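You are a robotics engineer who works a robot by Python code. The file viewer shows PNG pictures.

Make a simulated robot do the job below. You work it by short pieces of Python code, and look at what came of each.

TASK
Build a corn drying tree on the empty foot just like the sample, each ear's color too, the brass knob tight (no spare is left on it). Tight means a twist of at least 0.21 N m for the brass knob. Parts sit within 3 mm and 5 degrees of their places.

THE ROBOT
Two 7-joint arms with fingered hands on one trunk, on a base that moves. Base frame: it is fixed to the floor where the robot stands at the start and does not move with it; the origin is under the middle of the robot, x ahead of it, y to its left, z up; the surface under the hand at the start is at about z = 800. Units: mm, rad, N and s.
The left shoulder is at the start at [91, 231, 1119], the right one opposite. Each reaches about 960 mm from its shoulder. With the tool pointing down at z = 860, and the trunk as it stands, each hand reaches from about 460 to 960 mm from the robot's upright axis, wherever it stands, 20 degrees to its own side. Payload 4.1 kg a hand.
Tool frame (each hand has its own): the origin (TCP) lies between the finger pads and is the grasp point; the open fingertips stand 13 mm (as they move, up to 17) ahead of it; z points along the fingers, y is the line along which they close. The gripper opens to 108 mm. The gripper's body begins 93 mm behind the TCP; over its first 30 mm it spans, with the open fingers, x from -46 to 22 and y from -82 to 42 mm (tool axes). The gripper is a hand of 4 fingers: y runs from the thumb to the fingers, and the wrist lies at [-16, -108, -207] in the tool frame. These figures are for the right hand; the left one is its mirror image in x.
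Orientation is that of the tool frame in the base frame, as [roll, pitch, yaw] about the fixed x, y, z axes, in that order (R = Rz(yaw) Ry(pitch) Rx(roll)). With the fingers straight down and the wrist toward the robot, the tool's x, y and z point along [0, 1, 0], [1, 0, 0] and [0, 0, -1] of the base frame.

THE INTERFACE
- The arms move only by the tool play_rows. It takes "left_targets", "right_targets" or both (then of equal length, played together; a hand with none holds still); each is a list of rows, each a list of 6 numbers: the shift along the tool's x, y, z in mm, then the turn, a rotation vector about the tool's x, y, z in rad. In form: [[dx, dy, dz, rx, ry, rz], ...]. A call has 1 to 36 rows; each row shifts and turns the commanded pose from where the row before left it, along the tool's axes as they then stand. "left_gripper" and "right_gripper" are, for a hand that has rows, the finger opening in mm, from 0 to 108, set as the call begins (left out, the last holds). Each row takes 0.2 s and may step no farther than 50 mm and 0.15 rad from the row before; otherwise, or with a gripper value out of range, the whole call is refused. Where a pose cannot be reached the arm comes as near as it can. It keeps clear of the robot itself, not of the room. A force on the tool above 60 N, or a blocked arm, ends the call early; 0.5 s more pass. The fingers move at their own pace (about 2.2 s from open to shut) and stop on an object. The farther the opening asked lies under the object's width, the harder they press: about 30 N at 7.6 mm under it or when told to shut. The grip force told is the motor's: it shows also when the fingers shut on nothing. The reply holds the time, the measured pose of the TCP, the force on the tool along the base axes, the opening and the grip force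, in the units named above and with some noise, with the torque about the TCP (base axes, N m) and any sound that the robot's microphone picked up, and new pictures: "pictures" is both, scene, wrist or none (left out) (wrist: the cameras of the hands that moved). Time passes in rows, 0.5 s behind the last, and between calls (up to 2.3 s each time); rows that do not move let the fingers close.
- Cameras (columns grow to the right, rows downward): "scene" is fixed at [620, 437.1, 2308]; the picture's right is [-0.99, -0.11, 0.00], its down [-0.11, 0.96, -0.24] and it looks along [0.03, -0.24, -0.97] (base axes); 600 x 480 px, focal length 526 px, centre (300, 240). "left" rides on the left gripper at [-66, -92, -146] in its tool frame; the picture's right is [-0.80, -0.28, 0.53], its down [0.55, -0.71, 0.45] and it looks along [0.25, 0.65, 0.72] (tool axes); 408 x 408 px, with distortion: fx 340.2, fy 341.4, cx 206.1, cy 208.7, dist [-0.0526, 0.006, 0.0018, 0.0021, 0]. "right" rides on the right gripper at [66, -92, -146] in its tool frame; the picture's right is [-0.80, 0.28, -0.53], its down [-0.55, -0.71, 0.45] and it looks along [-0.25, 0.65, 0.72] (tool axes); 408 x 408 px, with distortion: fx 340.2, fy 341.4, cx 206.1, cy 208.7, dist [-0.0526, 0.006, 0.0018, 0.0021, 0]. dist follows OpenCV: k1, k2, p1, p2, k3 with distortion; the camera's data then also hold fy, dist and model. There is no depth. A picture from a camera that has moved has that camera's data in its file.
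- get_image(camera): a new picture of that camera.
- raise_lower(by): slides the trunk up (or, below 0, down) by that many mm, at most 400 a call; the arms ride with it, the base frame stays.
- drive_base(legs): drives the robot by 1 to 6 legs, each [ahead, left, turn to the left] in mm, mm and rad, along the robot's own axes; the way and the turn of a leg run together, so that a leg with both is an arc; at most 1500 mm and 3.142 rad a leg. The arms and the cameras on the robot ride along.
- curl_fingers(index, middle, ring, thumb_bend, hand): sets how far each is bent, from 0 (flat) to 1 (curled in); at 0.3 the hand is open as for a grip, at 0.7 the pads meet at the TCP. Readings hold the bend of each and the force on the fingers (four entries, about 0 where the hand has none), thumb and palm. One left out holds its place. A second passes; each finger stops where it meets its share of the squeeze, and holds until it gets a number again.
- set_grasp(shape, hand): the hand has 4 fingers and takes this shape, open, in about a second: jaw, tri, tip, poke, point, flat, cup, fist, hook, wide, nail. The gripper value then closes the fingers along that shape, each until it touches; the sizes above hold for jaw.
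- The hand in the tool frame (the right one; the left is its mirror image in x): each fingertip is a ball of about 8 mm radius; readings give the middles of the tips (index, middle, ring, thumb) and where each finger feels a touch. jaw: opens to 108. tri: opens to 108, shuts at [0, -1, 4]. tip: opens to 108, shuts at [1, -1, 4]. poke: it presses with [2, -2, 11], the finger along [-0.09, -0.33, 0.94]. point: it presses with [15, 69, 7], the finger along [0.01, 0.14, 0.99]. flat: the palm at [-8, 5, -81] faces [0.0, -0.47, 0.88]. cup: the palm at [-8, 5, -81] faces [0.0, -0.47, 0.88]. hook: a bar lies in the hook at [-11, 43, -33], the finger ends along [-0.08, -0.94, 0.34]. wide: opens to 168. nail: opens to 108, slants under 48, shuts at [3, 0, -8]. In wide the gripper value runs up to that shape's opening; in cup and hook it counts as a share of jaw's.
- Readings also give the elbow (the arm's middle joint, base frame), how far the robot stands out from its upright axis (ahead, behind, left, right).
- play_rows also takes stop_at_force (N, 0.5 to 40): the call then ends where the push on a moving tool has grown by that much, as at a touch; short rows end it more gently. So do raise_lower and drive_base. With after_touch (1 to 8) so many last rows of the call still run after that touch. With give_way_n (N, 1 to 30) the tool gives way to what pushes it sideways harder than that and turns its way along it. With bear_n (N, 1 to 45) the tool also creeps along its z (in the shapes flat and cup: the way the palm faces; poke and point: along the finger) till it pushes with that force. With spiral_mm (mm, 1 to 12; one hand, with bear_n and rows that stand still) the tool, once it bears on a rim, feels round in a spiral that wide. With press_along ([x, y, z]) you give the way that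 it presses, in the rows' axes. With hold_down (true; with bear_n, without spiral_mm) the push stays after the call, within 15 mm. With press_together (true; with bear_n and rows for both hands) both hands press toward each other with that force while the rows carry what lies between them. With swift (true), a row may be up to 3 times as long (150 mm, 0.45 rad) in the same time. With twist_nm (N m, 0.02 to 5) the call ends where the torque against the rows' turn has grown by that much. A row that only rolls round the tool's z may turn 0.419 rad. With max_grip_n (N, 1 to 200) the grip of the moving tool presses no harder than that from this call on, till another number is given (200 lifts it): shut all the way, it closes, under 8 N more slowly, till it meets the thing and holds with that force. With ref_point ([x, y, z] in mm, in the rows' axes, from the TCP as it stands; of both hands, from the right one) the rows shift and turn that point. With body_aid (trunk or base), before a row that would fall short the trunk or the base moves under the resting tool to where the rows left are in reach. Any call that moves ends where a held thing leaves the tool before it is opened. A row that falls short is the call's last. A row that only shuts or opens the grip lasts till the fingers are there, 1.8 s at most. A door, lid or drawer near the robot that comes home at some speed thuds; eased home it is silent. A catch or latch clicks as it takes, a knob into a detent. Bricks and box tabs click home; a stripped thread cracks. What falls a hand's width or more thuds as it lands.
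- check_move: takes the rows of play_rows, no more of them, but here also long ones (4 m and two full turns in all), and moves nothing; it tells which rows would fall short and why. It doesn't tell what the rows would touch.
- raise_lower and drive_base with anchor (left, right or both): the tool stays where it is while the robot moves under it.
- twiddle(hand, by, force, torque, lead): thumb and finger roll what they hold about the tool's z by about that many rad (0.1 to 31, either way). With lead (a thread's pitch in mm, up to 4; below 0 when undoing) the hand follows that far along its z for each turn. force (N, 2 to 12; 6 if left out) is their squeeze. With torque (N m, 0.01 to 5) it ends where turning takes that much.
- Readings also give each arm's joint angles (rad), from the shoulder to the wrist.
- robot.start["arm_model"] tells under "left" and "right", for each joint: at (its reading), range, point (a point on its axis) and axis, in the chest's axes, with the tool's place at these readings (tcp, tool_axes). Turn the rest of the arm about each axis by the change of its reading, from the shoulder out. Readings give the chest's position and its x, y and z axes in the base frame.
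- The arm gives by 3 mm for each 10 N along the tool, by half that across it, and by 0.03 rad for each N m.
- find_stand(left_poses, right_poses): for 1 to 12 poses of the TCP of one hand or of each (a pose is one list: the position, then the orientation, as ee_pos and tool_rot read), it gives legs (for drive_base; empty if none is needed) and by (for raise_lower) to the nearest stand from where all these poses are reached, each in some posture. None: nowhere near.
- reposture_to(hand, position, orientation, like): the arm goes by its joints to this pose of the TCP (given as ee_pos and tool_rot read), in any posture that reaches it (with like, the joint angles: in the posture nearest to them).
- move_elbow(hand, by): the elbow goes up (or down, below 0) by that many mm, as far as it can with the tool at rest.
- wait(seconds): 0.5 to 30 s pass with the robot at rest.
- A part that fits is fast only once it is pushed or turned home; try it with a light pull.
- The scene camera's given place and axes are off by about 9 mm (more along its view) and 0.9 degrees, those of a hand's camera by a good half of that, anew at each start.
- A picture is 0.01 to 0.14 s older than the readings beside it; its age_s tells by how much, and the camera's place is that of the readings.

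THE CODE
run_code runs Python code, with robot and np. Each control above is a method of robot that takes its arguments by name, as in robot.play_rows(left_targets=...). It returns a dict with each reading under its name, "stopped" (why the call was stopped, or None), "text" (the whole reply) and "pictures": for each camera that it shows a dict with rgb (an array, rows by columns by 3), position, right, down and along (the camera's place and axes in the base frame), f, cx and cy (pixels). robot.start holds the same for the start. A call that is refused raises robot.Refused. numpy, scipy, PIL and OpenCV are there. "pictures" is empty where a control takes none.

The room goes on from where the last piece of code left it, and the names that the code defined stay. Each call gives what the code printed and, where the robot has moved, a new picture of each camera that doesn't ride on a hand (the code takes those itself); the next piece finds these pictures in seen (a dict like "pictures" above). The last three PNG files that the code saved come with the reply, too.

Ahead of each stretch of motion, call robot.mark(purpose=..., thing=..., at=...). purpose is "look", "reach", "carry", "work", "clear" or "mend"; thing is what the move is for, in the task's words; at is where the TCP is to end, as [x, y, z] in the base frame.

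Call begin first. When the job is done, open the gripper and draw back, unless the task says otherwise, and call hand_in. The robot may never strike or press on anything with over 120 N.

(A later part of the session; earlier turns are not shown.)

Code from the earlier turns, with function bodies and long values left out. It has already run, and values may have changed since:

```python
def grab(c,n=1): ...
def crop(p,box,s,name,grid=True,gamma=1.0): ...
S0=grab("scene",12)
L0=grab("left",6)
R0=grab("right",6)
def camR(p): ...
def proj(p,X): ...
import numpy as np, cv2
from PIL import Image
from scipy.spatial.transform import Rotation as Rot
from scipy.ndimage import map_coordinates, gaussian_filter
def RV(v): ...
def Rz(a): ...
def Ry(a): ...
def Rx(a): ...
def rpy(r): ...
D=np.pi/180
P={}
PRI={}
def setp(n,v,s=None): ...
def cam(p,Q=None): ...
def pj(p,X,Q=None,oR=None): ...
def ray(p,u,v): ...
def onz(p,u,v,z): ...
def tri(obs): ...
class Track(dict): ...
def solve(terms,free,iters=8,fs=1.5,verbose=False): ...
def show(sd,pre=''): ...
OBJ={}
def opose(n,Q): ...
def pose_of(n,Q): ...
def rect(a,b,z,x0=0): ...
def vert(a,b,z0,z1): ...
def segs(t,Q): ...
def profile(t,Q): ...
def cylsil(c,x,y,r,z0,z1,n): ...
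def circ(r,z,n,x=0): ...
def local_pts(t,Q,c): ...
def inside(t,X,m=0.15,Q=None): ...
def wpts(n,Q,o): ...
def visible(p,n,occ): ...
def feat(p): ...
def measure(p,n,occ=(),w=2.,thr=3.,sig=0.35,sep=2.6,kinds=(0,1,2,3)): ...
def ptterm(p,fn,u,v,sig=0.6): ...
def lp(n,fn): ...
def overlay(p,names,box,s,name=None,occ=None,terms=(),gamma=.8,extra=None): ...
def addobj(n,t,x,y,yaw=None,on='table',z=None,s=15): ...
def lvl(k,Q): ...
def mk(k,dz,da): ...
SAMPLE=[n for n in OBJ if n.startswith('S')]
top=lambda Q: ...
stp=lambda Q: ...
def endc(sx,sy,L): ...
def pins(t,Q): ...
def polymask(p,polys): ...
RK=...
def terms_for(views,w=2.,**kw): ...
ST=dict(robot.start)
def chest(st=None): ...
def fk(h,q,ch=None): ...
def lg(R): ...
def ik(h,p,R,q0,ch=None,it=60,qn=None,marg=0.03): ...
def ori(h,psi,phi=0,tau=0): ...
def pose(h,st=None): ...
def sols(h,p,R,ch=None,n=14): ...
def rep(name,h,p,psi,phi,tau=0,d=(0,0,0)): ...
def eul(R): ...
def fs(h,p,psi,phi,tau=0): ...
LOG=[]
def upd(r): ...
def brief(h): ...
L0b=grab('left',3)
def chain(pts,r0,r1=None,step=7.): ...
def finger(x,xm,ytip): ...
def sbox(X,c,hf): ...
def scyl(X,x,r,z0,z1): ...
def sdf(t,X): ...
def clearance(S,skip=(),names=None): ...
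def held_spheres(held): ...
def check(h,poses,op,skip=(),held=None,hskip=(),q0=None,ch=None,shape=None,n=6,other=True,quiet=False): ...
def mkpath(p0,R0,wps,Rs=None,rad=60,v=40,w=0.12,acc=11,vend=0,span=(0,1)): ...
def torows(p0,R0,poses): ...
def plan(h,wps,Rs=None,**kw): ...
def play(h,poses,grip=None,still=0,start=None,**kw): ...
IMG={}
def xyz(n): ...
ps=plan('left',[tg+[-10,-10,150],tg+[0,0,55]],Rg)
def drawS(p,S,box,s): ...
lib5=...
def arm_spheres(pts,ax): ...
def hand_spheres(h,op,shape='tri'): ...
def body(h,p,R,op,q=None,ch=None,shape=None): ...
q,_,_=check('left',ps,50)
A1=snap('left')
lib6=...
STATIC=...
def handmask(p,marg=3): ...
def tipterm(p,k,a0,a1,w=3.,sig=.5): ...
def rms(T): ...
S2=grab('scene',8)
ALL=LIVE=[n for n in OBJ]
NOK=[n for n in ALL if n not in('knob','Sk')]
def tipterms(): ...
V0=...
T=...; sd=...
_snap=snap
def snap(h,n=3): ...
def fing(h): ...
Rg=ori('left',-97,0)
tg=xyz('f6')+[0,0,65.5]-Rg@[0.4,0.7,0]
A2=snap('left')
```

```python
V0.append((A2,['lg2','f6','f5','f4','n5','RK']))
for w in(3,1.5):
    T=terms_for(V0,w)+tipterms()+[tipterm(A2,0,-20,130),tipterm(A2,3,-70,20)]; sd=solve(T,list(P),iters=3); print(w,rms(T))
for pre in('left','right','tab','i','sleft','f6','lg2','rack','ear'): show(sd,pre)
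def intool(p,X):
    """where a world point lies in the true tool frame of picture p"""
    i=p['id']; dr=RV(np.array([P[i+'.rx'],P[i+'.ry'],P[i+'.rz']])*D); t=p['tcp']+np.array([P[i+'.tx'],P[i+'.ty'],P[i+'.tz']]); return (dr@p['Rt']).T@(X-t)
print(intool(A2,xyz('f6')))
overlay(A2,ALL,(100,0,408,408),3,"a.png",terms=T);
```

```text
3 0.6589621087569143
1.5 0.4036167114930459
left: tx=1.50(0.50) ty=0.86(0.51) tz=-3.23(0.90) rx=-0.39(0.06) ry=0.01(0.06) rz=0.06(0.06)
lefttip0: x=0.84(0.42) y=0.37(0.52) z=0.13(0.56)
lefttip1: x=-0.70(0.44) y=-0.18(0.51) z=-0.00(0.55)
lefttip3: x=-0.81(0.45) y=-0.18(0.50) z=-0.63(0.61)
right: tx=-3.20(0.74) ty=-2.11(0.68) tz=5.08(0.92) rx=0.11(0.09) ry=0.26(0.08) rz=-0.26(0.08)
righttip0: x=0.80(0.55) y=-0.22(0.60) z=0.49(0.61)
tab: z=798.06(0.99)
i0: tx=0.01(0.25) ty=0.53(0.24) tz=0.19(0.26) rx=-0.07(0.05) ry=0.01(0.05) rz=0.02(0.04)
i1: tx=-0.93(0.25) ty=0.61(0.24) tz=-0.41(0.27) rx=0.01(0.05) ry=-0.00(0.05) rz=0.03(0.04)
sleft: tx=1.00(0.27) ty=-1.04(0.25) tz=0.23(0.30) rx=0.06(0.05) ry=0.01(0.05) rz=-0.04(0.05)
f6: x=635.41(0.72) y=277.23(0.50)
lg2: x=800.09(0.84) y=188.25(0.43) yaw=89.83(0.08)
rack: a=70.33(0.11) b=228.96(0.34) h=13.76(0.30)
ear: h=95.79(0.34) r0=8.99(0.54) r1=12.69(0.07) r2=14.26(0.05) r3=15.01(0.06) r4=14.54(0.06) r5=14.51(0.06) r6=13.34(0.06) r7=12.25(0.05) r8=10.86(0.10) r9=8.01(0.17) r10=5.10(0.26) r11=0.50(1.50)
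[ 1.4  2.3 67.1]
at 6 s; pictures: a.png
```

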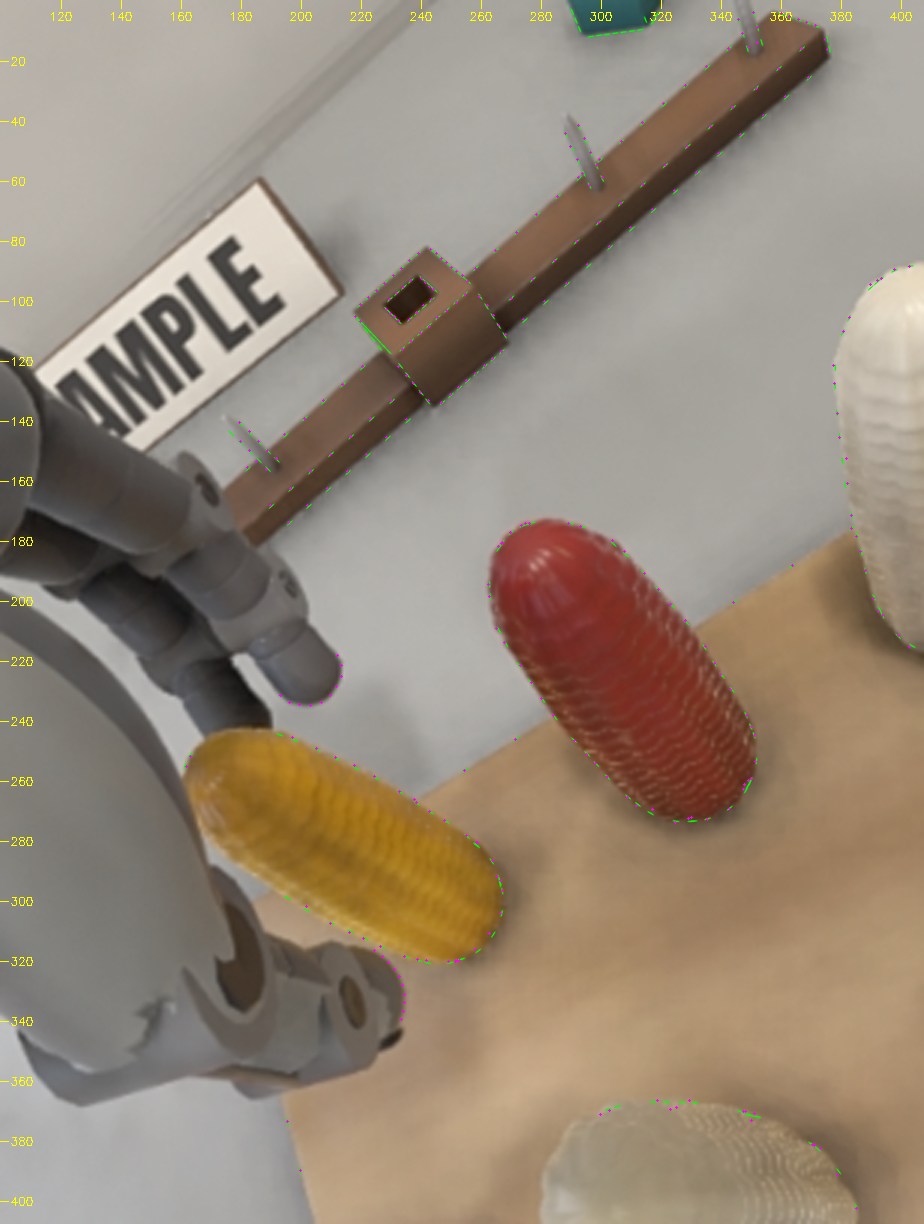

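```python
for n in list(PRI):
    a,b=n.split('.',1)
    if a in('i0','i1','sleft','sright'): PRI[n]=(0,.8 if b[0]=='t' else .1)
def snap(h,n=3):
    p=_snap(h,n)
    if h!='scene':
        for k in('tx','ty','tz'): PRI[p['id']+'.'+k]=(0,.8)
        for k in('rx','ry','rz'): PRI[p['id']+'.'+k]=(0,.1)
        handmask(p)
    return p
p0,Rc=pose('left')
r=play('left',[(p0+Rc@[1.0,1.4,0],Rc)],grip=0,still=4,max_grip_n=15)
fing('left'); print(r['text'])
A3=snap('left'); overlay(A3,ALL,(100,100,408,408),4,"a.png");
```

```text
t=7.5 stop=None left: pos=[635.3 277.5 881.2] rpy=[-179.9    0.    82.8] F=[-0.1, -0.5, 0.2] T=[-0.04, 0.02, -0.03] open=20.2 grip=13.1 elbow=[308.4, 552.7, 1135.0] chestz=1094.4
   err [-0.3  1.2  1.9] [0. 0. 0.]
    ["left joints allow a turn about the tool's z of: [0.349, -5.76]"]
   tips [[-7.8, 16.9, 4.4], [10.1, 15.0, 4.8], [27.2, -8.3, -59.8], [1.3, -21.3, 3.0]] ff [0.6, 0.9, 0.0, 0.0, 1.5, 0.0] {'left_touch': [[-8.6, 10.6, 5.3], [5.0, 10.8, 4.6], None, [-1.4, -13.8, 3.6]]}
time_s: 7.5
left_ee_pos: [635.3, 277.5, 881.2]
left_tool_rot: [-3.139, 0.0, 1.446]
left_ft_force: [-0.1, -0.5, 0.2]
left_mean force: [-0.1, -0.4, -0.06]
left_wrist_torque: [-0.04, 0.02, -0.03]
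left_opening: 20.2
left_grasp_force: 13.1
left_shape: tri
left_bend: [0.63, 0.64, 0.95, 0.62]
left_finger forces: [0.6, 0.9, 0.0, 0.0, 1.5, 0.0]
left_fingertips: [[-7.8, 16.9, 4.4], [10.1, 15.0, 4.8], [27.2, -8.3, -59.8], [1.3, -21.3, 3.0]]
left_touch: [[-8.6, 10.6, 5.3], [5.0, 10.8, 4.6], -, [-1.4, -13.8, 3.6]]
left_joint angles: [1.201, 1.316, -1.143, 1.812, -1.946, 1.012, -2.375]
left_elbow: [308.4, 552.7, 1135.0]
right_ee_pos: [573.7, -359.1, 1126.9]
right_tool_rot: [-3.14, -0.002, 1.57]
right_ft_force: [-0.1, -0.5, -0.5]
right_mean force: [-0.11, -0.1, -0.19]
right_wrist_torque: [0.01, 0.02, -0.04]
right_opening: 107.9
right_grasp_force: 0.0
right_shape: jaw
right_bend: [0.3, 0.3, 0.3, 0.3]
right_finger forces: [0.0, 0.0, 0.0, 0.0, 0.1, 0.0]
right_fingertips: [[8.4, 61.3, 4.7], [-9.9, 61.2, 3.5], [-28.0, 61.9, -0.2], [-7.2, -61.1, 2.6]]
right_joint angles: [1.133, 1.426, -0.41, 1.742, -1.723, 1.642, -2.599]
right_elbow: [260.1, -572.5, 1160.8]
left joints allow a turn about the tool's z of: [0.349, -5.76]
trunk travel left (down, up): [-600.0, 340.0]
robot x, y, heading: [-4.0, -1.7, -0.001]
stands out: [695.0, 289.0, 627.0, 651.0]
chest position: [4.4, -0.1, 1094.4]
chest axes: [[1.0, 0.0, -0.0038], [0.0, 1.0, 0.0002], [0.0038, -0.0002, 1.0]]
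at 7 s; pictures: scene, a.png
```

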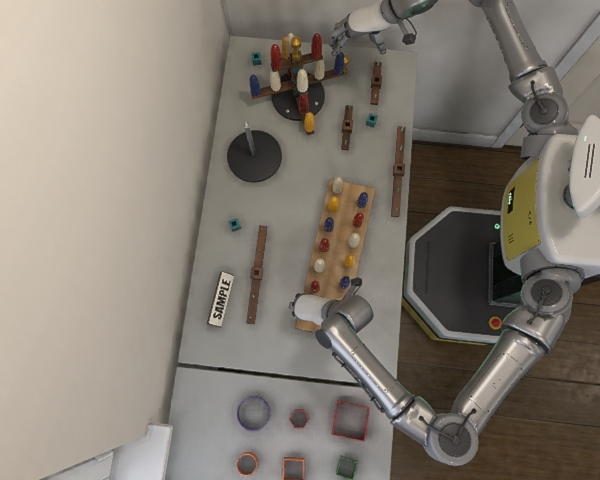

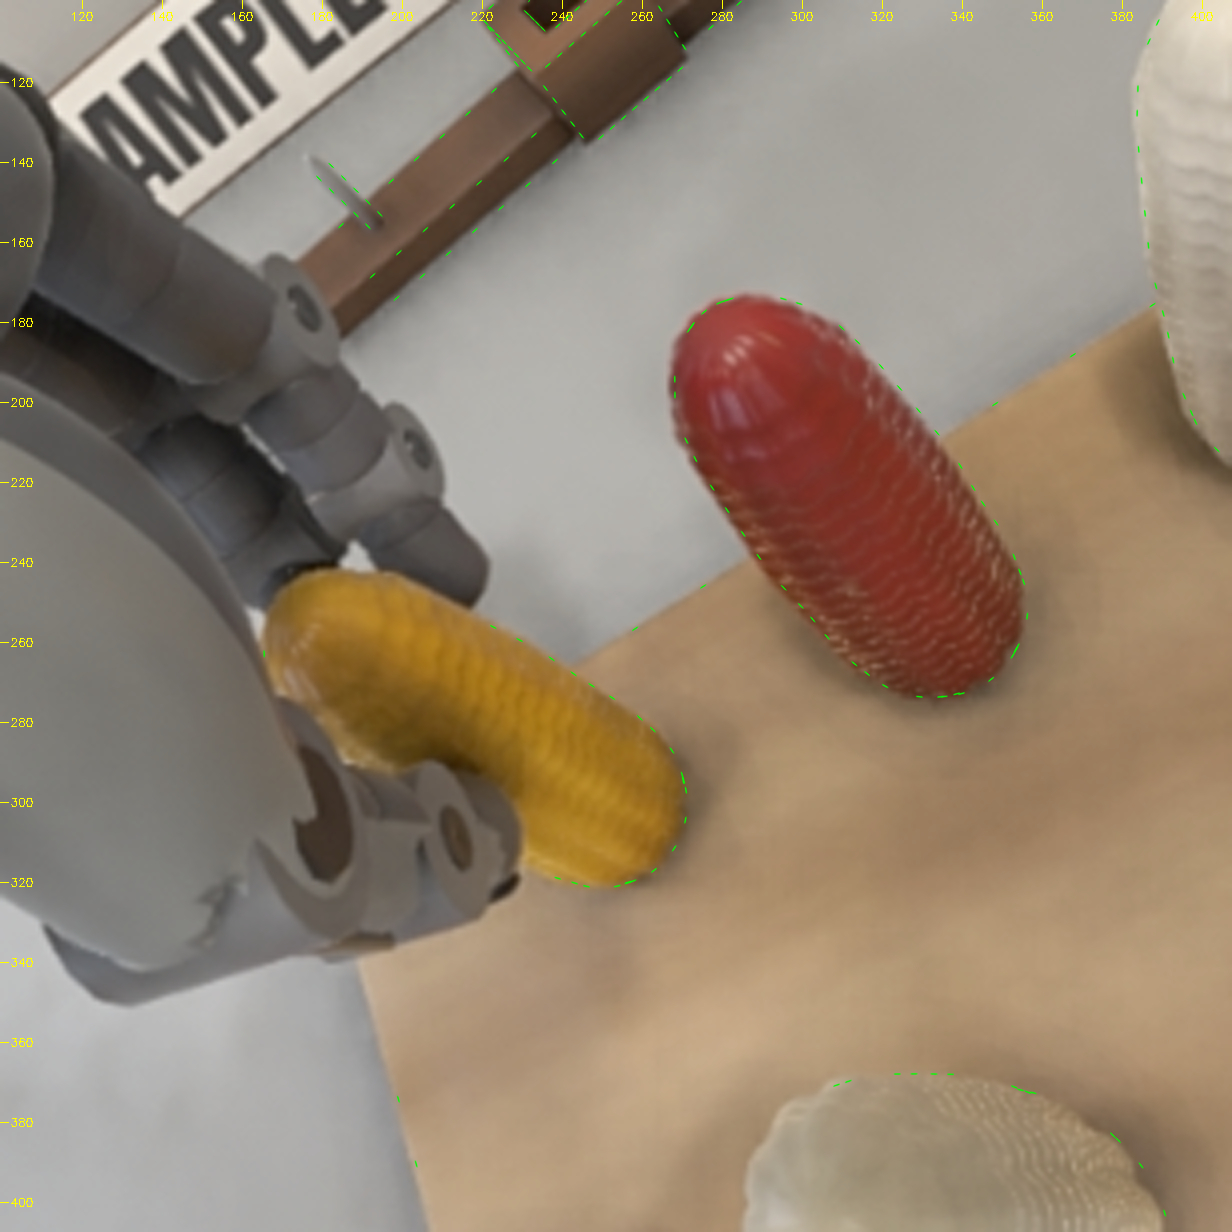

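```python
p=grab('left',1); print(A3['position'],p['position'],p['age_s'],A3['age_s'])
r=upd(robot.wait(seconds=0.5)); brief('left'); fing('left'); print(r['left_mean force'],r['chest axes'],r['chest position'])
p=grab('left',1); print(p['position'])
A4=snap('left')
for a in(A2,A3,A4):
    print(a['id'],a['Rt'].T@(a['position']-a['tcp']))
print(np.abs(A4['rgb'].astype(float)-A3['rgb']).mean())
```

```text
[ 536.   222.8 1026.6] [ 536.   222.8 1026.6] 0.046 0.046
t=8.0 stop=None left: pos=[635.3 277.4 881.2] rpy=[-179.9    0.    82.8] F=[0.8, 1.3, 0.0] T=[0.01, -0.02, 0.0] open=18.1 grip=15.0 elbow=[308.4, 552.7, 1135.0] chestz=1094.4
   tips [[-10.2, 17.3, 5.5], [10.4, 14.8, 3.8], [27.0, -7.7, -65.4], [0.7, -17.8, 3.5]] ff [8.0, 5.2, 0.0, 0.1, 12.6, 0.0] {'left_touch': [[-9.5, 13.6, 4.7], [5.6, 11.0, 6.6], None, [-1.5, -11.4, 4.0]]}
[0.19, 0.01, 0.17] [[1.0, 0.0, -0.0038], [0.0, 1.0, 0.0003], [0.0038, -0.0003, 1.0]] [4.4, -0.1, 1094.4]
[ 536.   222.7 1026.6]
i1 [ -66.7  -91.4 -146.6]
i2 [ -66.6  -92.1 -145.2]
i3 [ -66.6  -92.1 -145.2]
2.394786059848776
at 8 s; pictures: scene
```

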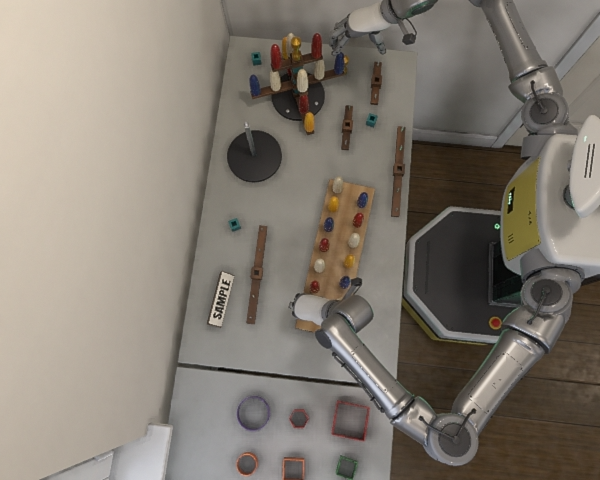

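```python
np.set_printoptions(precision=2)
for r in [robot.start]+LOG: print(r['time_s'],r['right_ee_pos'],r['right_tool_rot'],r['chest position'],r['chest axes'][2],r['left_ee_pos'],r['left_tool_rot'],r['left_joint angles'])
R1=grab('right',4); print(R0['position'],R1['position'],np.round(R0['along'],4).tolist(),np.round(R1['along'],4).tolist())
for a in(L0,L0b,A1,A2,A3,A4):
    cam(a); print(a['Rt'].T@(a['position']-a['tcp']),lg((a['Rt'].T@a['_R'])@(A4['Rt'].T@A4['_R'] if '_R' in A4 else np.eye(3)).T)/D if '_R' in A4 else cam(A4) and '')
g=lambda p:cv2.cvtColor(p['rgb'],cv2.COLOR_RGB2GRAY).astype(np.float32)
def shift(a,b,box):
    x0,y0,x1,y1=box; W=np.eye(2,3,dtype=np.float32); cv2.findTransformECC(g(a)[y0:y1,x0:x1],g(b)[y0:y1,x0:x1],W,cv2.MOTION_TRANSLATION); return W[:,2]
for box,X in(((0,80,120,190),xyz('F')),((40,190,200,300),xyz('Sb1')),((0,300,90,380),xyz('sh2'))):
    R1n=dict(R1); R0n={k:v for k,v in R0.items() if k!='id'}; print(shift(R0,R1,box),pj(R1n,X)-pj(R0n,X))
print('A3->A4',shift(A3,A4,(260,160,370,280)),shift(A3,A4,(160,235,280,325)))
```

```text
0.0 [574.9, -360.5, 1126.3] [-3.14, -0.002, 1.57] [4.1, -1.2, 1093.8] [0.0037, -0.001, 1.0] [476.9, 101.2, 1107.2] [-3.142, -0.001, 1.571] [1.813, 1.091, -1.033, 2.096, -1.641, 1.684, -1.74]
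0.9 [575.0, -360.7, 1126.1] [-3.14, -0.002, 1.57] [4.1, -1.2, 1093.8] [0.0037, -0.001, 1.0] [476.9, 101.0, 1107.5] [-3.142, -0.003, 1.571] [1.813, 1.091, -1.033, 2.094, -1.639, 1.686, -1.742]
4.4 [573.7, -359.1, 1126.9] [-3.14, -0.002, 1.57] [4.5, -0.1, 1094.4] [0.0038, -0.0002, 1.0] [632.3, 274.5, 935.9] [-3.139, 0.0, 1.446] [1.283, 1.347, -1.115, 1.817, -1.854, 1.089, -2.412]
6.0 [573.7, -359.1, 1126.9] [-3.14, -0.002, 1.57] [4.5, -0.0, 1094.4] [0.0038, -0.0002, 1.0] [634.1, 275.5, 879.3] [-3.139, 0.0, 1.446] [1.201, 1.316, -1.145, 1.819, -1.95, 1.014, -2.368]
7.5 [573.7, -359.1, 1126.9] [-3.14, -0.002, 1.57] [4.4, -0.1, 1094.4] [0.0038, -0.0002, 1.0] [635.3, 277.5, 881.2] [-3.139, 0.0, 1.446] [1.201, 1.316, -1.143, 1.812, -1.946, 1.012, -2.375]
8.0 [573.7, -359.1, 1127.0] [-3.14, -0.002, 1.57] [4.4, -0.1, 1094.4] [0.0038, -0.0003, 1.0] [635.3, 277.4, 881.2] [-3.139, 0.0, 1.446] [1.201, 1.316, -1.143, 1.812, -1.948, 1.012, -2.375]
[ 481.9 -294.9 1272.2] [ 482.1 -295.3 1272.9] [0.6487, -0.249, -0.7192] [0.6474, -0.2485, -0.7204]
[ -65.23  -92.65 -146.6 ] [ 0.2  -0.24 -0.03]
[ -65.04  -92.45 -146.83] [ 0.25 -0.29 -0.03]
[ -67.06  -92.25 -145.96] [ 0.07 -0.12 -0.05]
[ -66.75  -91.38 -146.56] [ 0.04 -0.09  0.01]
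[ -66.63  -92.1  -145.16] [ 0.01  0.01 -0.01]
[ -66.63  -92.1  -145.16] [0. 0. 0.]
[0.65 0.27] [[ 0.14 -0.17]]
[0.7  0.25] [[ 0.01 -0.27]]
[1.   0.12] [[ 0.23 -0.4 ]]
A3->A4 [-0.22 -0.1 ] [-0.53 -3.63]
at 8 s; pictures: none, as the robot has not moved
```

```python
lib7=r'''
def meas(h,st=None):
    st=ST if st is None else st; return np.array(st[h+'_ee_pos'],float),rpy(st[h+'_tool_rot'])
def mix(a,b,k): return a[0]+(b[0]-a[0])*k, RV(lg(b[1]@a[1].T)*k)@a[1]
def pose(h,st=None): return meas(h,st) if st is not None else (BEL[h][0].copy(),BEL[h][1].copy())
def setcam(p,tcp):
    t,Rm=MOUNT[p['cam']]; p['tcp'],p['Rt']=tcp; p['position']=tcp[0]+tcp[1]@t; p['_R']=tcp[1]@Rm
def fromcam(p):
    t,Rm=MOUNT[p['cam']]; u,_,vt=np.linalg.svd(np.array([p['right'],p['down'],p['along']]).T); R=u@vt@Rm.T; return p.setdefault('pos0',p['position'])-R@t,R
def play(h,poses,grip=None,still=0,quiet=False,**kw):
    p0,R0=pose(h); rows=torows(p0,R0,poses)+[[0.]*6]*still
    for k in range(0,len(rows),36):
        a={h+'_targets':rows[k:k+36]}
        if grip is not None and k==0: a[h+'_gripper']=grip
        r=upd(robot.play_rows(**a,**kw))
        if r['stopped']: break
    tg=poses[-1] if poses else (p0,R0); m=meas(h); e=m[0]-tg[0]; ea=lg(m[1]@tg[1].T)/D
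    BEL[h]=m if (r['stopped'] or 'bear_n' in kw or np.linalg.norm(e)>4) else mix(tg,m,.3)
    brief(h); print('   err',e,ea,'mean F',r.get(h+'_mean force'))
    ex=[l for l in r['text'].split('\n') if not any(l.startswith(s) for s in('left_','right_','time_s','trunk travel','robot x','stands out','chest ','left joints allow','right joints allow'))]
    if ex: print('   ',ex)
    return r
def brief(h):
    p,R=meas(h); print(f"t={ST['time_s']} stop={ST['stopped']} {h}: pos={p} rpy={np.round(np.array(ST[h+'_tool_rot'])/D,1)} F={ST[h+'_ft_force']} T={ST[h+'_wrist_torque']} open={ST[h+'_opening']} grip={ST[h+'_grasp_force']} elbow={ST[h+'_elbow']} chestz={ST['chest position'][2]}")
def snap(h,n=4):
    p=grab(h,n); p['id']='i%d'%len(IMG); IMG[p['id']]=p
    if h!='scene':
        setcam(p,mix(BEL[h],fromcam(p),.35)); p['op']=ST[h+'_opening']; p['tips']=np.array(ST[h+'_fingertips']); p['shape']=ST[h+'_shape']
        for k in('tx','ty','tz'): setp(p['id']+'.'+k,0,.7)
        for k in('rx','ry','rz'): setp(p['id']+'.'+k,0,.12)
        handmask(p)
    p['occ']=list(LIVE)
    return p
def tpose(p,Q=None):
    Q=P if Q is None else Q; i=p['id']; dr=RV(np.array([Q[i+'.rx'],Q[i+'.ry'],Q[i+'.rz']])*D)
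    return p['tcp']+np.array([Q[i+'.tx'],Q[i+'.ty'],Q[i+'.tz']]),dr@p['Rt']
def intool(p,X): t,R=tpose(p); return R.T@(X-t)
def idn(p): return [p['id']+'.'+k for k in('tx','ty','tz','rx','ry','rz')]
def pn(n): return [k for k in P if k.startswith(n+'.')]
def addheld(name,ty,p,t,R,st=(1.5,1.5,1.5),sr=(2,2,2),pivot=(0,0,0)):
    """a thing in the hand: pose (t,R) in the tool frame, corrections along its own axes about pivot; seen in picture p"""
    pv=np.array(pivot,float)
    def loc(Q):
        d=np.array([Q[name+'.'+k] for k in('x','y','z')]); r=RV(np.array([Q[name+'.'+k] for k in('ax','ay','az')])*D)
        return t+R@(d+pv-r@pv),R@r
    def fn(Q):
        tt,Rt=tpose(OBJ[name]['p'],Q); a,b=loc(Q); return tt+Rt@a,Rt@b
    OBJ[name]=dict(t=ty,fn=fn,loc=loc,p=p)
    for k,s in zip(('x','y','z'),st): setp(name+'.'+k,0,s)
    for k,s in zip(('ax','ay','az'),sr): setp(name+'.'+k,0,s)
'''
open('lib7.py','w').write(lib7); exec(lib7)
Rm=Rot.from_matrix([a['Rt'].T@a['_R'] for a in(L0,L0b,A1,A2,A3)]).mean().as_matrix(); M=np.diag([-1,1,1.])
MOUNT=dict(left=(np.array([-66,-92,-146.]),Rm),right=(np.array([66,-92,-146.]),M@Rm@M))
print(np.round(Rm.T,3)); cam(R1); print(lg((R0['Rt'].T@R0['_R'])@MOUNT['right'][1].T)/D)
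for a in(L0,A1,A2,A3,A4,R0): setcam(a,mix((a['tcp'],a['Rt']),fromcam(a),.5))
BEL=dict(left=(A4['tcp'].copy(),A4['Rt'].copy()),right=meas('right'))
for w in(2,1.5):
    T=terms_for(V0,w)+tipterms()+[tipterm(A2,0,-20,130),tipterm(A2,3,-70,20)]; sd=solve(T,list(P),iters=3); print(w,rms(T))
for pre in('left','right','tab','i','sleft','f6','lg2','F'): show(sd,pre)
robot.mark(purpose="carry",thing="yellow ear",at=[800,318,878])
p0,Rc=pose('left')
r=play('left',[(p0+[0,0,z],Rc) for z in(2,6,11,16,21,26,31,36,41,46)],stop_at_force=6); fing('left')
A5=snap('left'); overlay(A5,ALL,(100,100,408,408),4,"a.png");
```

```text
[[-0.8  -0.28  0.53]
 [ 0.55 -0.71  0.45]
 [ 0.25  0.65  0.72]]
[-0.05 -0.07 -0.08]
2 0.4571528739072062
1.5 0.39793326005623747
left: tx=1.53(0.65) ty=0.80(0.66) tz=-3.89(1.04) rx=-0.26(0.07) ry=0.04(0.07) rz=0.10(0.07)
lefttip0: x=0.71(0.42) y=0.27(0.52) z=-0.00(0.56)
lefttip1: x=-0.85(0.44) y=-0.12(0.51) z=-0.11(0.55)
lefttip3: x=-0.84(0.45) y=-0.06(0.51) z=-0.42(0.61)
right: tx=-3.69(1.00) ty=-1.49(0.96) tz=3.59(1.12) rx=0.08(0.11) ry=0.29(0.10) rz=-0.23(0.11)
righttip0: x=1.12(0.57) y=-0.22(0.61) z=0.61(0.62)
tab: z=799.61(1.12)
i0: tx=-0.07(0.47) ty=-0.00(0.46) tz=-0.10(0.48) rx=-0.07(0.06) ry=-0.04(0.06) rz=0.03(0.06)
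i1: tx=-0.57(0.47) ty=0.11(0.46) tz=0.25(0.49) rx=0.04(0.06) ry=-0.02(0.06) rz=0.01(0.06)
sleft: tx=0.40(0.49) ty=-0.15(0.47) tz=-0.03(0.52) rx=0.04(0.06) ry=0.08(0.06) rz=-0.04(0.06)
f6: x=635.14(0.80) y=276.47(0.54)
lg2: x=799.24(0.94) y=187.39(0.44) yaw=89.77(0.08)
F: x=853.05(0.94) y=-178.06(0.53) yaw=19.07(0.67)
t=10.5 stop=None left: pos=[636.7 277.7 926.5] rpy=[-179.9    0.    82.8] F=[-0.4, 0.7, -1.2] T=[0.02, -0.01, 0.01] open=18.0 grip=15.5 elbow=[302.6, 551.8, 1151.9] chestz=1094.4
   err [ 1.31  0.46 -0.46] [-0.07  0.07  0.01] mean F None
   tips [[-10.2, 16.7, 3.8], [9.0, 13.9, 3.6], [26.9, -3.7, -71.0], [0.0, -18.1, 2.7]] ff [8.5, 7.0, 0.0, 0.0, 12.4, 0.0] {'left_touch': [[-8.0, 13.3, 3.9], [5.2, 11.2, 6.6], None, [-0.3, -11.9, 3.9]]}
at 10 s; pictures: scene, a.png
```

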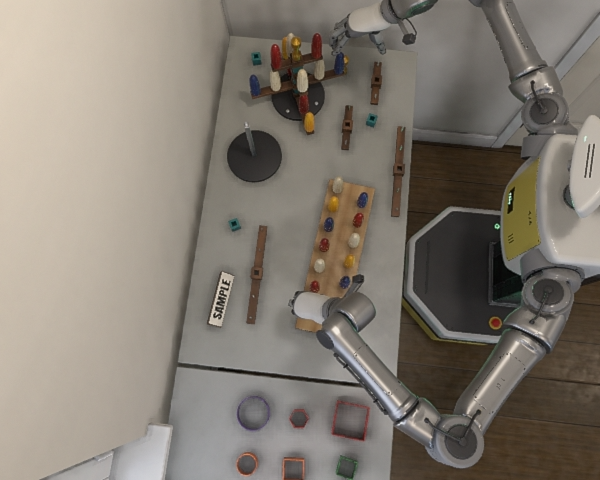

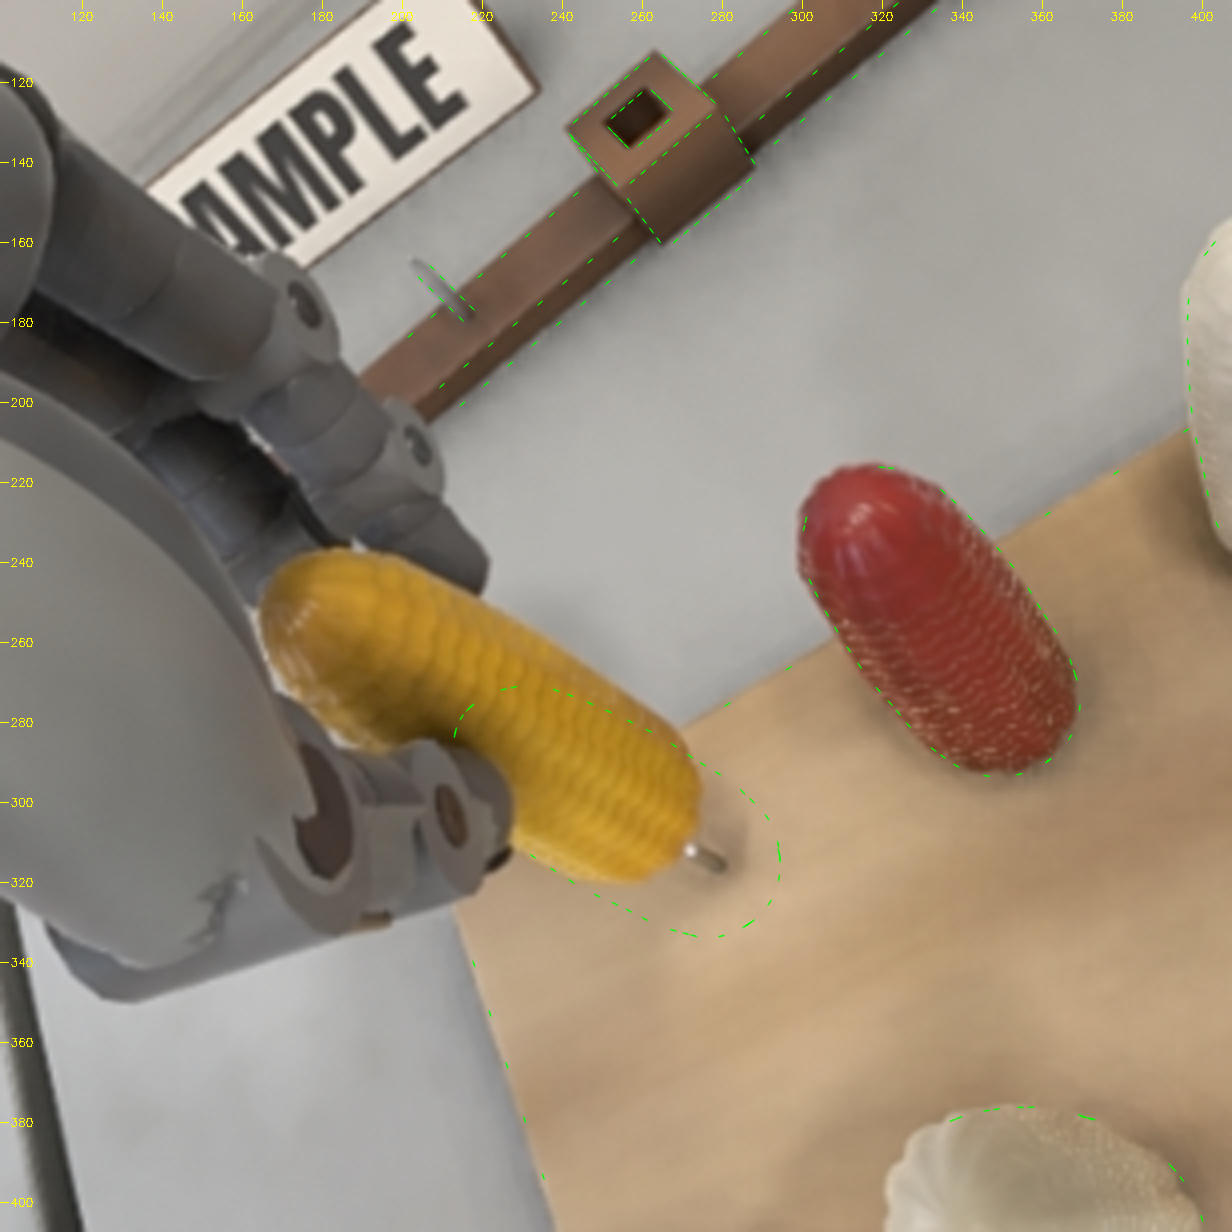

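```python
THUMB=np.array([(0,150),(100,183),(141,211),(157,240),(164,258),(172,272),(186,284),(197,284),(203,281),(219,284),(231,297),(231,316),(222,328),(190,338),(130,354),(0,354)])
def frontmask(p,poly=THUMB):
    m=np.zeros((408,408),np.uint8); q=poly.copy()
    if p['cam']=='right': q[:,0]=411-q[:,0]
    cv2.fillPoly(m,[q.astype(np.int32)],1); return m
def mheld(p,n,w,occ=(),**kw):
    m=p['mask']; p['mask']=p.get('front',frontmask(p)); f=measure(p,n,occ,w=w,**kw); p['mask']=m; return f
def fitheld(p,n,ws=(6,3,1.5),extra=(),occ=()):
    OBJ[n]['p']=p
    for w in ws:
        f=mheld(p,n,w,occ); sd=solve([f]+list(extra),pn(n),iters=5)
    return f,sd
def fitpose(p,names,ws=(3,1.5),free=(),setbel=True):
    for w in ws:
        T=terms_for([(p,names)],w); sd=solve(T,idn(p)+list(free),iters=5)
    if setbel: BEL[p['cam']]=tpose(p)
    return T,sd
def gone(n):
    if n in LIVE: LIVE.remove(n)
for p in(S0,S2,R0,L0,A1,A2): p['occ']=list(ALL)
LIVE=list(ALL); gone('f6')
T,sd=fitpose(A4,['lg2','f5','f4','n5','RK'],setbel=False); show(sd); t0=intool(A4,xyz('f6')); Re=tpose(A4)[1].T; print(t0)
addheld('h','ear',A4,t0,Re,st=(1.5,1.5,.7),sr=(3,3,1),pivot=(0,0,62))
f,sd=fitheld(A4,'h'); show(sd); print(OBJ['h']['loc'](P)[0],rms([f]))
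A5['occ']=LIVE+['h']; OBJ['h']['p']=A5
f,sd=fitheld(A5,'h'); show(sd); print(OBJ['h']['loc'](P)[0],rms([f]))
T,sd=fitpose(A5,['lg2','f5','f4','n5','RK']); show(sd)
m=A5['mask']; A5['mask']=frontmask(A5); overlay(A5,['h'],(150,220,300,340),8,"a.png",terms=[f]); A5['mask']=m
print(onz(A5,280,316.5,813.5),xyz('f6')); o,d=ray(A5,272,312); s=np.linalg.lstsq(d[:2,None],xyz('f6')[:2]-o[:2],rcond=None)[0]; print('pin top',o+d*s)
```

```text
i3: tx=0.09(0.07) ty=-0.73(0.03) tz=-0.63(0.11) rx=0.01(0.03) ry=-0.03(0.02) rz=-0.00(0.02)
[-0.17 -0.26 67.38]
h: x=-0.70(0.45) y=-1.01(0.26) z=0.26(0.60) ax=-0.41(0.20) ay=-0.75(0.25) az=-0.00(1.00)
[-1.6   0.03 67.11] 0.6059050618962081
h: x=0.75(0.49) y=-2.50(0.21) z=0.75(0.57) ax=-1.01(0.16) ay=2.63(0.33) az=0.00(1.00)
[-3.99 -1.89 66.55] 0.47556606431900234
i4: tx=-0.44(0.07) ty=-0.35(0.07) tz=-0.58(0.18) rx=0.01(0.04) ry=0.01(0.04) rz=0.02(0.02)
[634.32 275.96 813.5 ] [635.14 276.47 812.95]
pin top [635.18 276.41 827.61]
at 10 s; pictures: a.png
```

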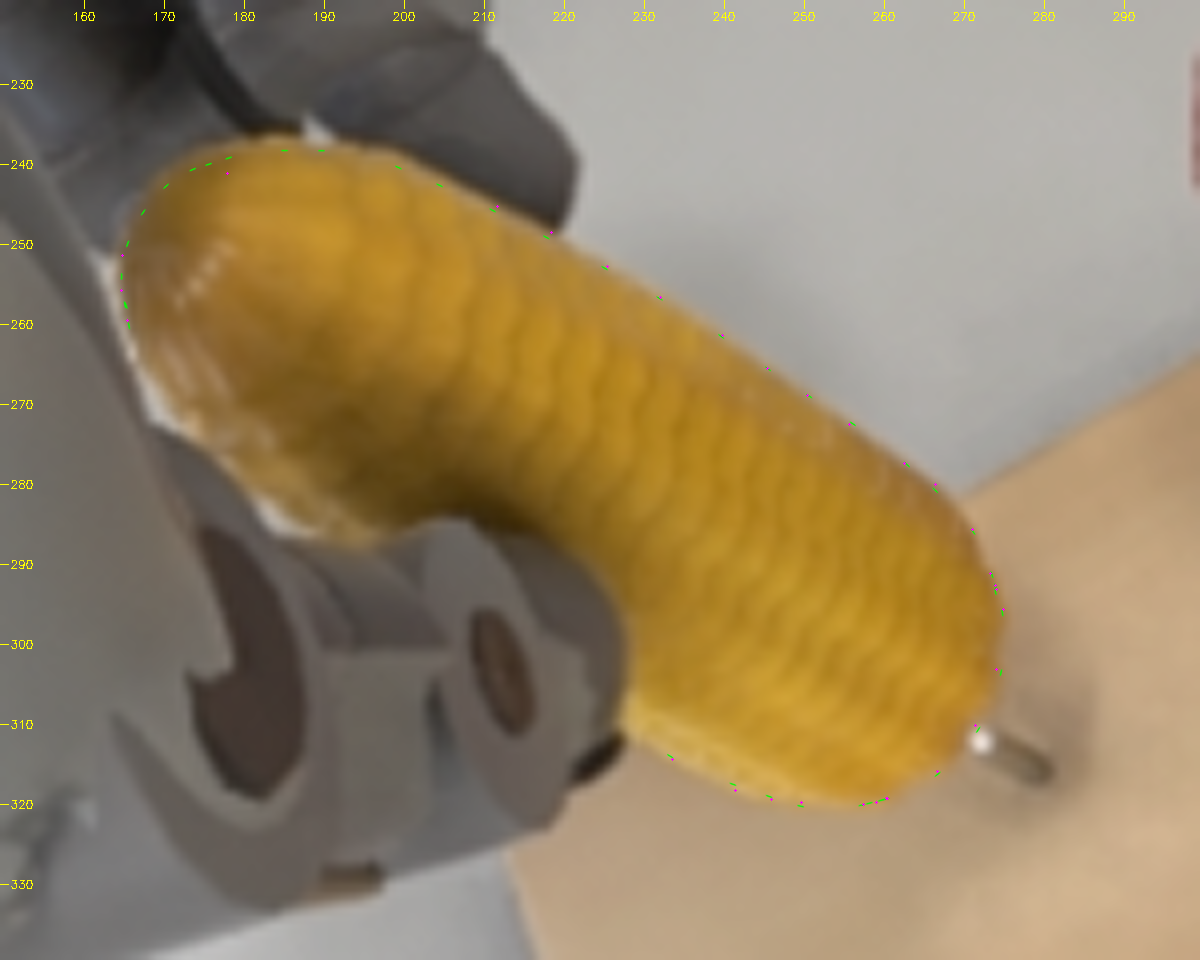

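```python
src=open('lib2.py').read()
i0=src.index('def local_pts'); i1=src.index('def inside')
lp_src=src[i0:i1].replace("w=(np.arange(2)+.5)/2","w=(np.arange(4)+.5)/4").replace("1e-3),2)","1e-3),4)").replace("circ(rr[j],zz[j],16); Ps.append(a); Ts.append(b); kind+=[3]*16","circ(rr[j],zz[j],24); Ps.append(a); Ts.append(b); kind+=[3]*24").replace("[0,1,2,len(zz)-2]","[0,1,2,3,len(zz)-4,len(zz)-3,len(zz)-2]")
exec(lp_src)
def fitheld(p,n,ws=(7,4,2.5,2),extra=(),occ=()):
    OBJ[n]['p']=p
    for w in ws:
        f=mheld(p,n,w,occ,thr=6); sd=solve([f]+list(extra),pn(n),iters=5,fs=w*1.5)
    return f,sd
def showheld(p,n,f,box=(150,220,300,340),s=7,name='a.png',others=(),extra=None):
    m=p['mask']; p['mask']=p.get('front',frontmask(p)); im=overlay(p,[n]+list(others),box,s,name,terms=f if isinstance(f,list) else [f],extra=extra); p['mask']=m; return im
f,sd=fitheld(A5,'h'); show(sd); print(OBJ['h']['loc'](P)[0],rms([f]))
# joint refinement of the ear profile
addheld('h4','ear',A4,t0,Re,st=(1.5,1.5,.3),sr=(3,3,1),pivot=(0,0,62)); fitheld(A4,'h4')
A2['front']=frontmask(A2,np.array([(0,150),(100,183),(141,211),(157,240),(164,258),(174,284),(190,308),(225,310),(238,325),(238,350),(190,370),(0,354)]))
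A4['occ']=list(LIVE)
V0+=[(A4,['lg2','f5','f4','n5','RK']),(A5,['lg2','f5','f4','n5','RK'])]
for w in(2.5,2):
    fs_=[mheld(A5,'h',w,thr=6),mheld(A4,'h4',w,thr=6),mheld(A2,'f6',w,thr=6)]
    for f in fs_: f.w=.6
    T=terms_for(V0,w)+tipterms()+[tipterm(A2,0,-20,130),tipterm(A2,3,-70,20)]+fs_; sd=solve(T,list(P),iters=3); print(w,rms(T))
for pre in('left','tab','ear','h','f6','f5','lg2','bar'): show(sd,pre)
print(OBJ['h']['loc'](P)[0],OBJ['h4']['loc'](P)[0])
Image.fromarray(np.vstack([showheld(A5,'h',fs_[0],s=6),showheld(A2,'f6',fs_[2],s=6)])).save('a.png')
```

```text
h: x=1.35(0.35) y=-2.60(0.16) z=0.86(0.44) ax=-0.77(0.11) ay=3.31(0.20) az=0.00(1.00)
[-3.85 -2.05 66.41] 0.39468864508298973
2.5 0.4757269570093438
2 0.4183584131728945
left: tx=1.70(0.50) ty=1.71(0.48) tz=-2.93(0.65) rx=-0.23(0.06) ry=0.06(0.06) rz=0.11(0.06)
lefttip0: x=0.90(0.39) y=-0.06(0.50) z=0.14(0.55)
lefttip1: x=-0.66(0.42) y=-0.38(0.50) z=0.01(0.54)
lefttip3: x=-0.62(0.43) y=-0.13(0.46) z=-0.44(0.61)
tab: z=798.54(0.68)
ear: h=94.21(0.20) r0=9.09(0.48) r1=12.64(0.06) r2=14.32(0.04) r3=14.89(0.03) r4=14.60(0.04) r5=14.42(0.04) r6=13.38(0.04) r7=12.30(0.03) r8=11.15(0.04) r9=8.66(0.06) r10=6.34(0.10) r11=0.50(1.50)
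h: x=1.19(0.64) y=-2.24(0.51) z=-0.02(0.56) ax=-0.62(0.16) ay=3.15(0.29) az=-0.00(1.00)
h4: x=1.62(0.58) y=-1.94(0.49) z=0.07(0.29) ax=1.27(0.15) ay=2.52(0.27) az=0.00(1.00)
f6: x=635.72(0.57) y=277.07(0.43)
f5: x=627.79(0.55) y=215.60(0.40)
lg2: x=799.88(0.66) y=187.73(0.38) yaw=89.74(0.07)
bar: hw=15.87(0.04) hh=27.33(0.09) ho=7.26(0.06) aw=11.63(0.05) at=10.76(0.08) Ll=145.77(0.19) Ls=73.56(0.14) p1=67.91(0.09) p2=129.80(0.16) pr=2.10(0.06) ph=30.11(5.00) ps=57.91(0.09)
[-3.33 -2.09 67.3 ] [-0.87 -1.28 67.24]
at 10 s; pictures: a.png
```

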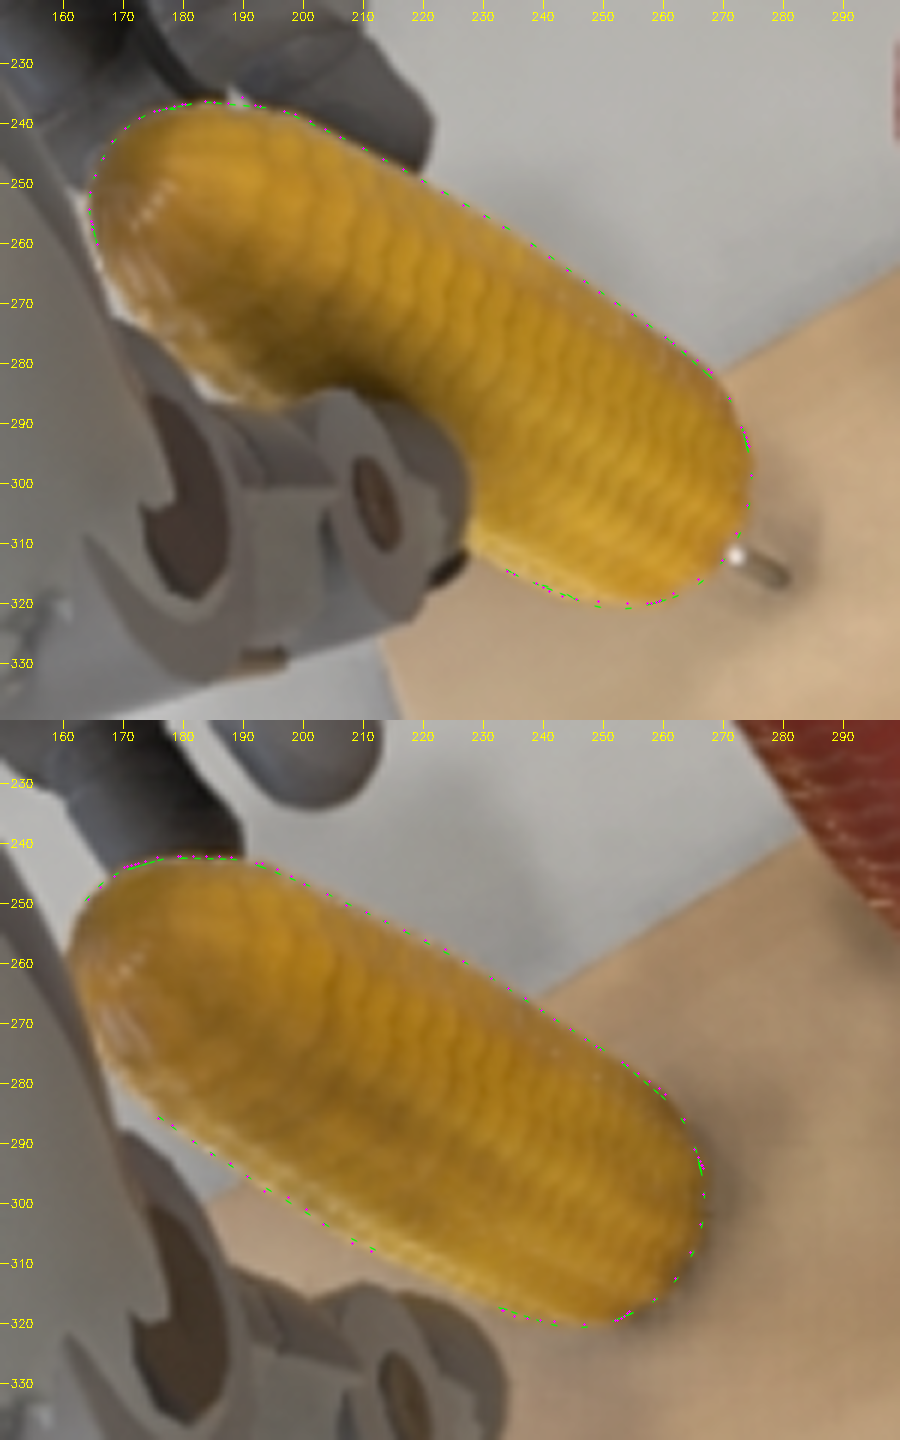

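```python
lib8=r'''
def hloc(n): return OBJ[n]['loc'](P)
def upright(Rnom,Ro):
    a=Rnom@Ro[:,2]; v=np.cross(a,[0,0,1.]); s=np.linalg.norm(v); return RV(v/max(s,1e-9)*np.arcsin(s))@Rnom
def tool_for_ear(n,X,Rnom):
    t,Ro=hloc(n); R=upright(Rnom,Ro); return np.array(X)-R@t,R
def pinbase(b,j):
    t,R=pose_of(b,P); return t+R@np.array([pins(OBJ[b]['t'],P)[j],0,P['bar.at']])
def heldlist(n): return [(OBJ[n]['t'],*hloc(n))]
'''
open('lib8.py','w').write(lib8); exec(lib8)
BEL['left']=tpose(A5)
X=pinbase('lg2',2); print(X)
p1,R1_=tool_for_ear('h',X+[0,0,38],ori('left',-95,0))
ps=plan('left',[p1+[-30,-7,18],p1],R1_,rad=40)
check('left',ps,20,held=heldlist('h'))
robot.mark(purpose="carry",thing="yellow ear",at=(p1-[0,0,38]).round().tolist())
r=play('left',ps); fing('left')
A6=snap('left'); A6['occ']=LIVE+['h']
f,sd=fitheld(A6,'h'); show(sd); print(hloc('h')[0])
T,sd=fitpose(A6,['lg2','spC']); show(sd)
print('ear bottom - pin base',xyz('h')-pinbase('lg2',2),'tilt',pose_of('h',P)[1][:2,2]/D)
showheld(A6,'h',T+[f],(100,0,408,408),3,others=['lg2','spC']);
```

```text
[800.48 317.52 809.3 ]
8 rows, ikerr 0.1, q_end [ 1.3  1.1 -1.1  1.2 -1.8  1.  -2.8], elbow [ 379.  490. 1117.] | held/lg2:6@7, held/f5:32@0, held/RK:45@0, held/table:47@7, f5:47@0fing, n6:58@0fing
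t=12.6 stop=None left: pos=[800.  321.3 915.2] rpy=[177.   -0.7  85.3] F=[0.1, 0.0, 0.5] T=[0.04, 0.03, -0.02] open=18.2 grip=15.3 elbow=[377.5, 490.8, 1113.7] chestz=1094.5
   err [0.76 1.61 0.53] [-0.34  0.    0.23] mean F None
   tips [[-10.2, 16.7, 3.8], [9.0, 13.9, 3.6], [26.9, -3.7, -71.0], [0.0, -18.1, 2.7]] ff [8.4, 6.6, 0.1, 0.0, 12.4, 0.0] {'left_touch': [[-7.6, 13.2, 4.4], [4.4, 11.2, 7.1], None, [-1.5, -13.1, 3.9]]}
h: x=1.01(0.34) y=-2.41(0.15) z=0.09(0.43) ax=-0.63(0.10) ay=3.20(0.20) az=0.00(1.00)
[-3.54 -2.31 67.19]
i5: tx=-0.63(0.25) ty=-1.03(0.20) tz=0.15(0.34) rx=-0.05(0.10) ry=0.07(0.11) rz=0.17(0.07)
ear bottom - pin base [-0.27 -1.23 38.41] tilt [0.12 0.29]
at 13 s; pictures: scene, a.png
```

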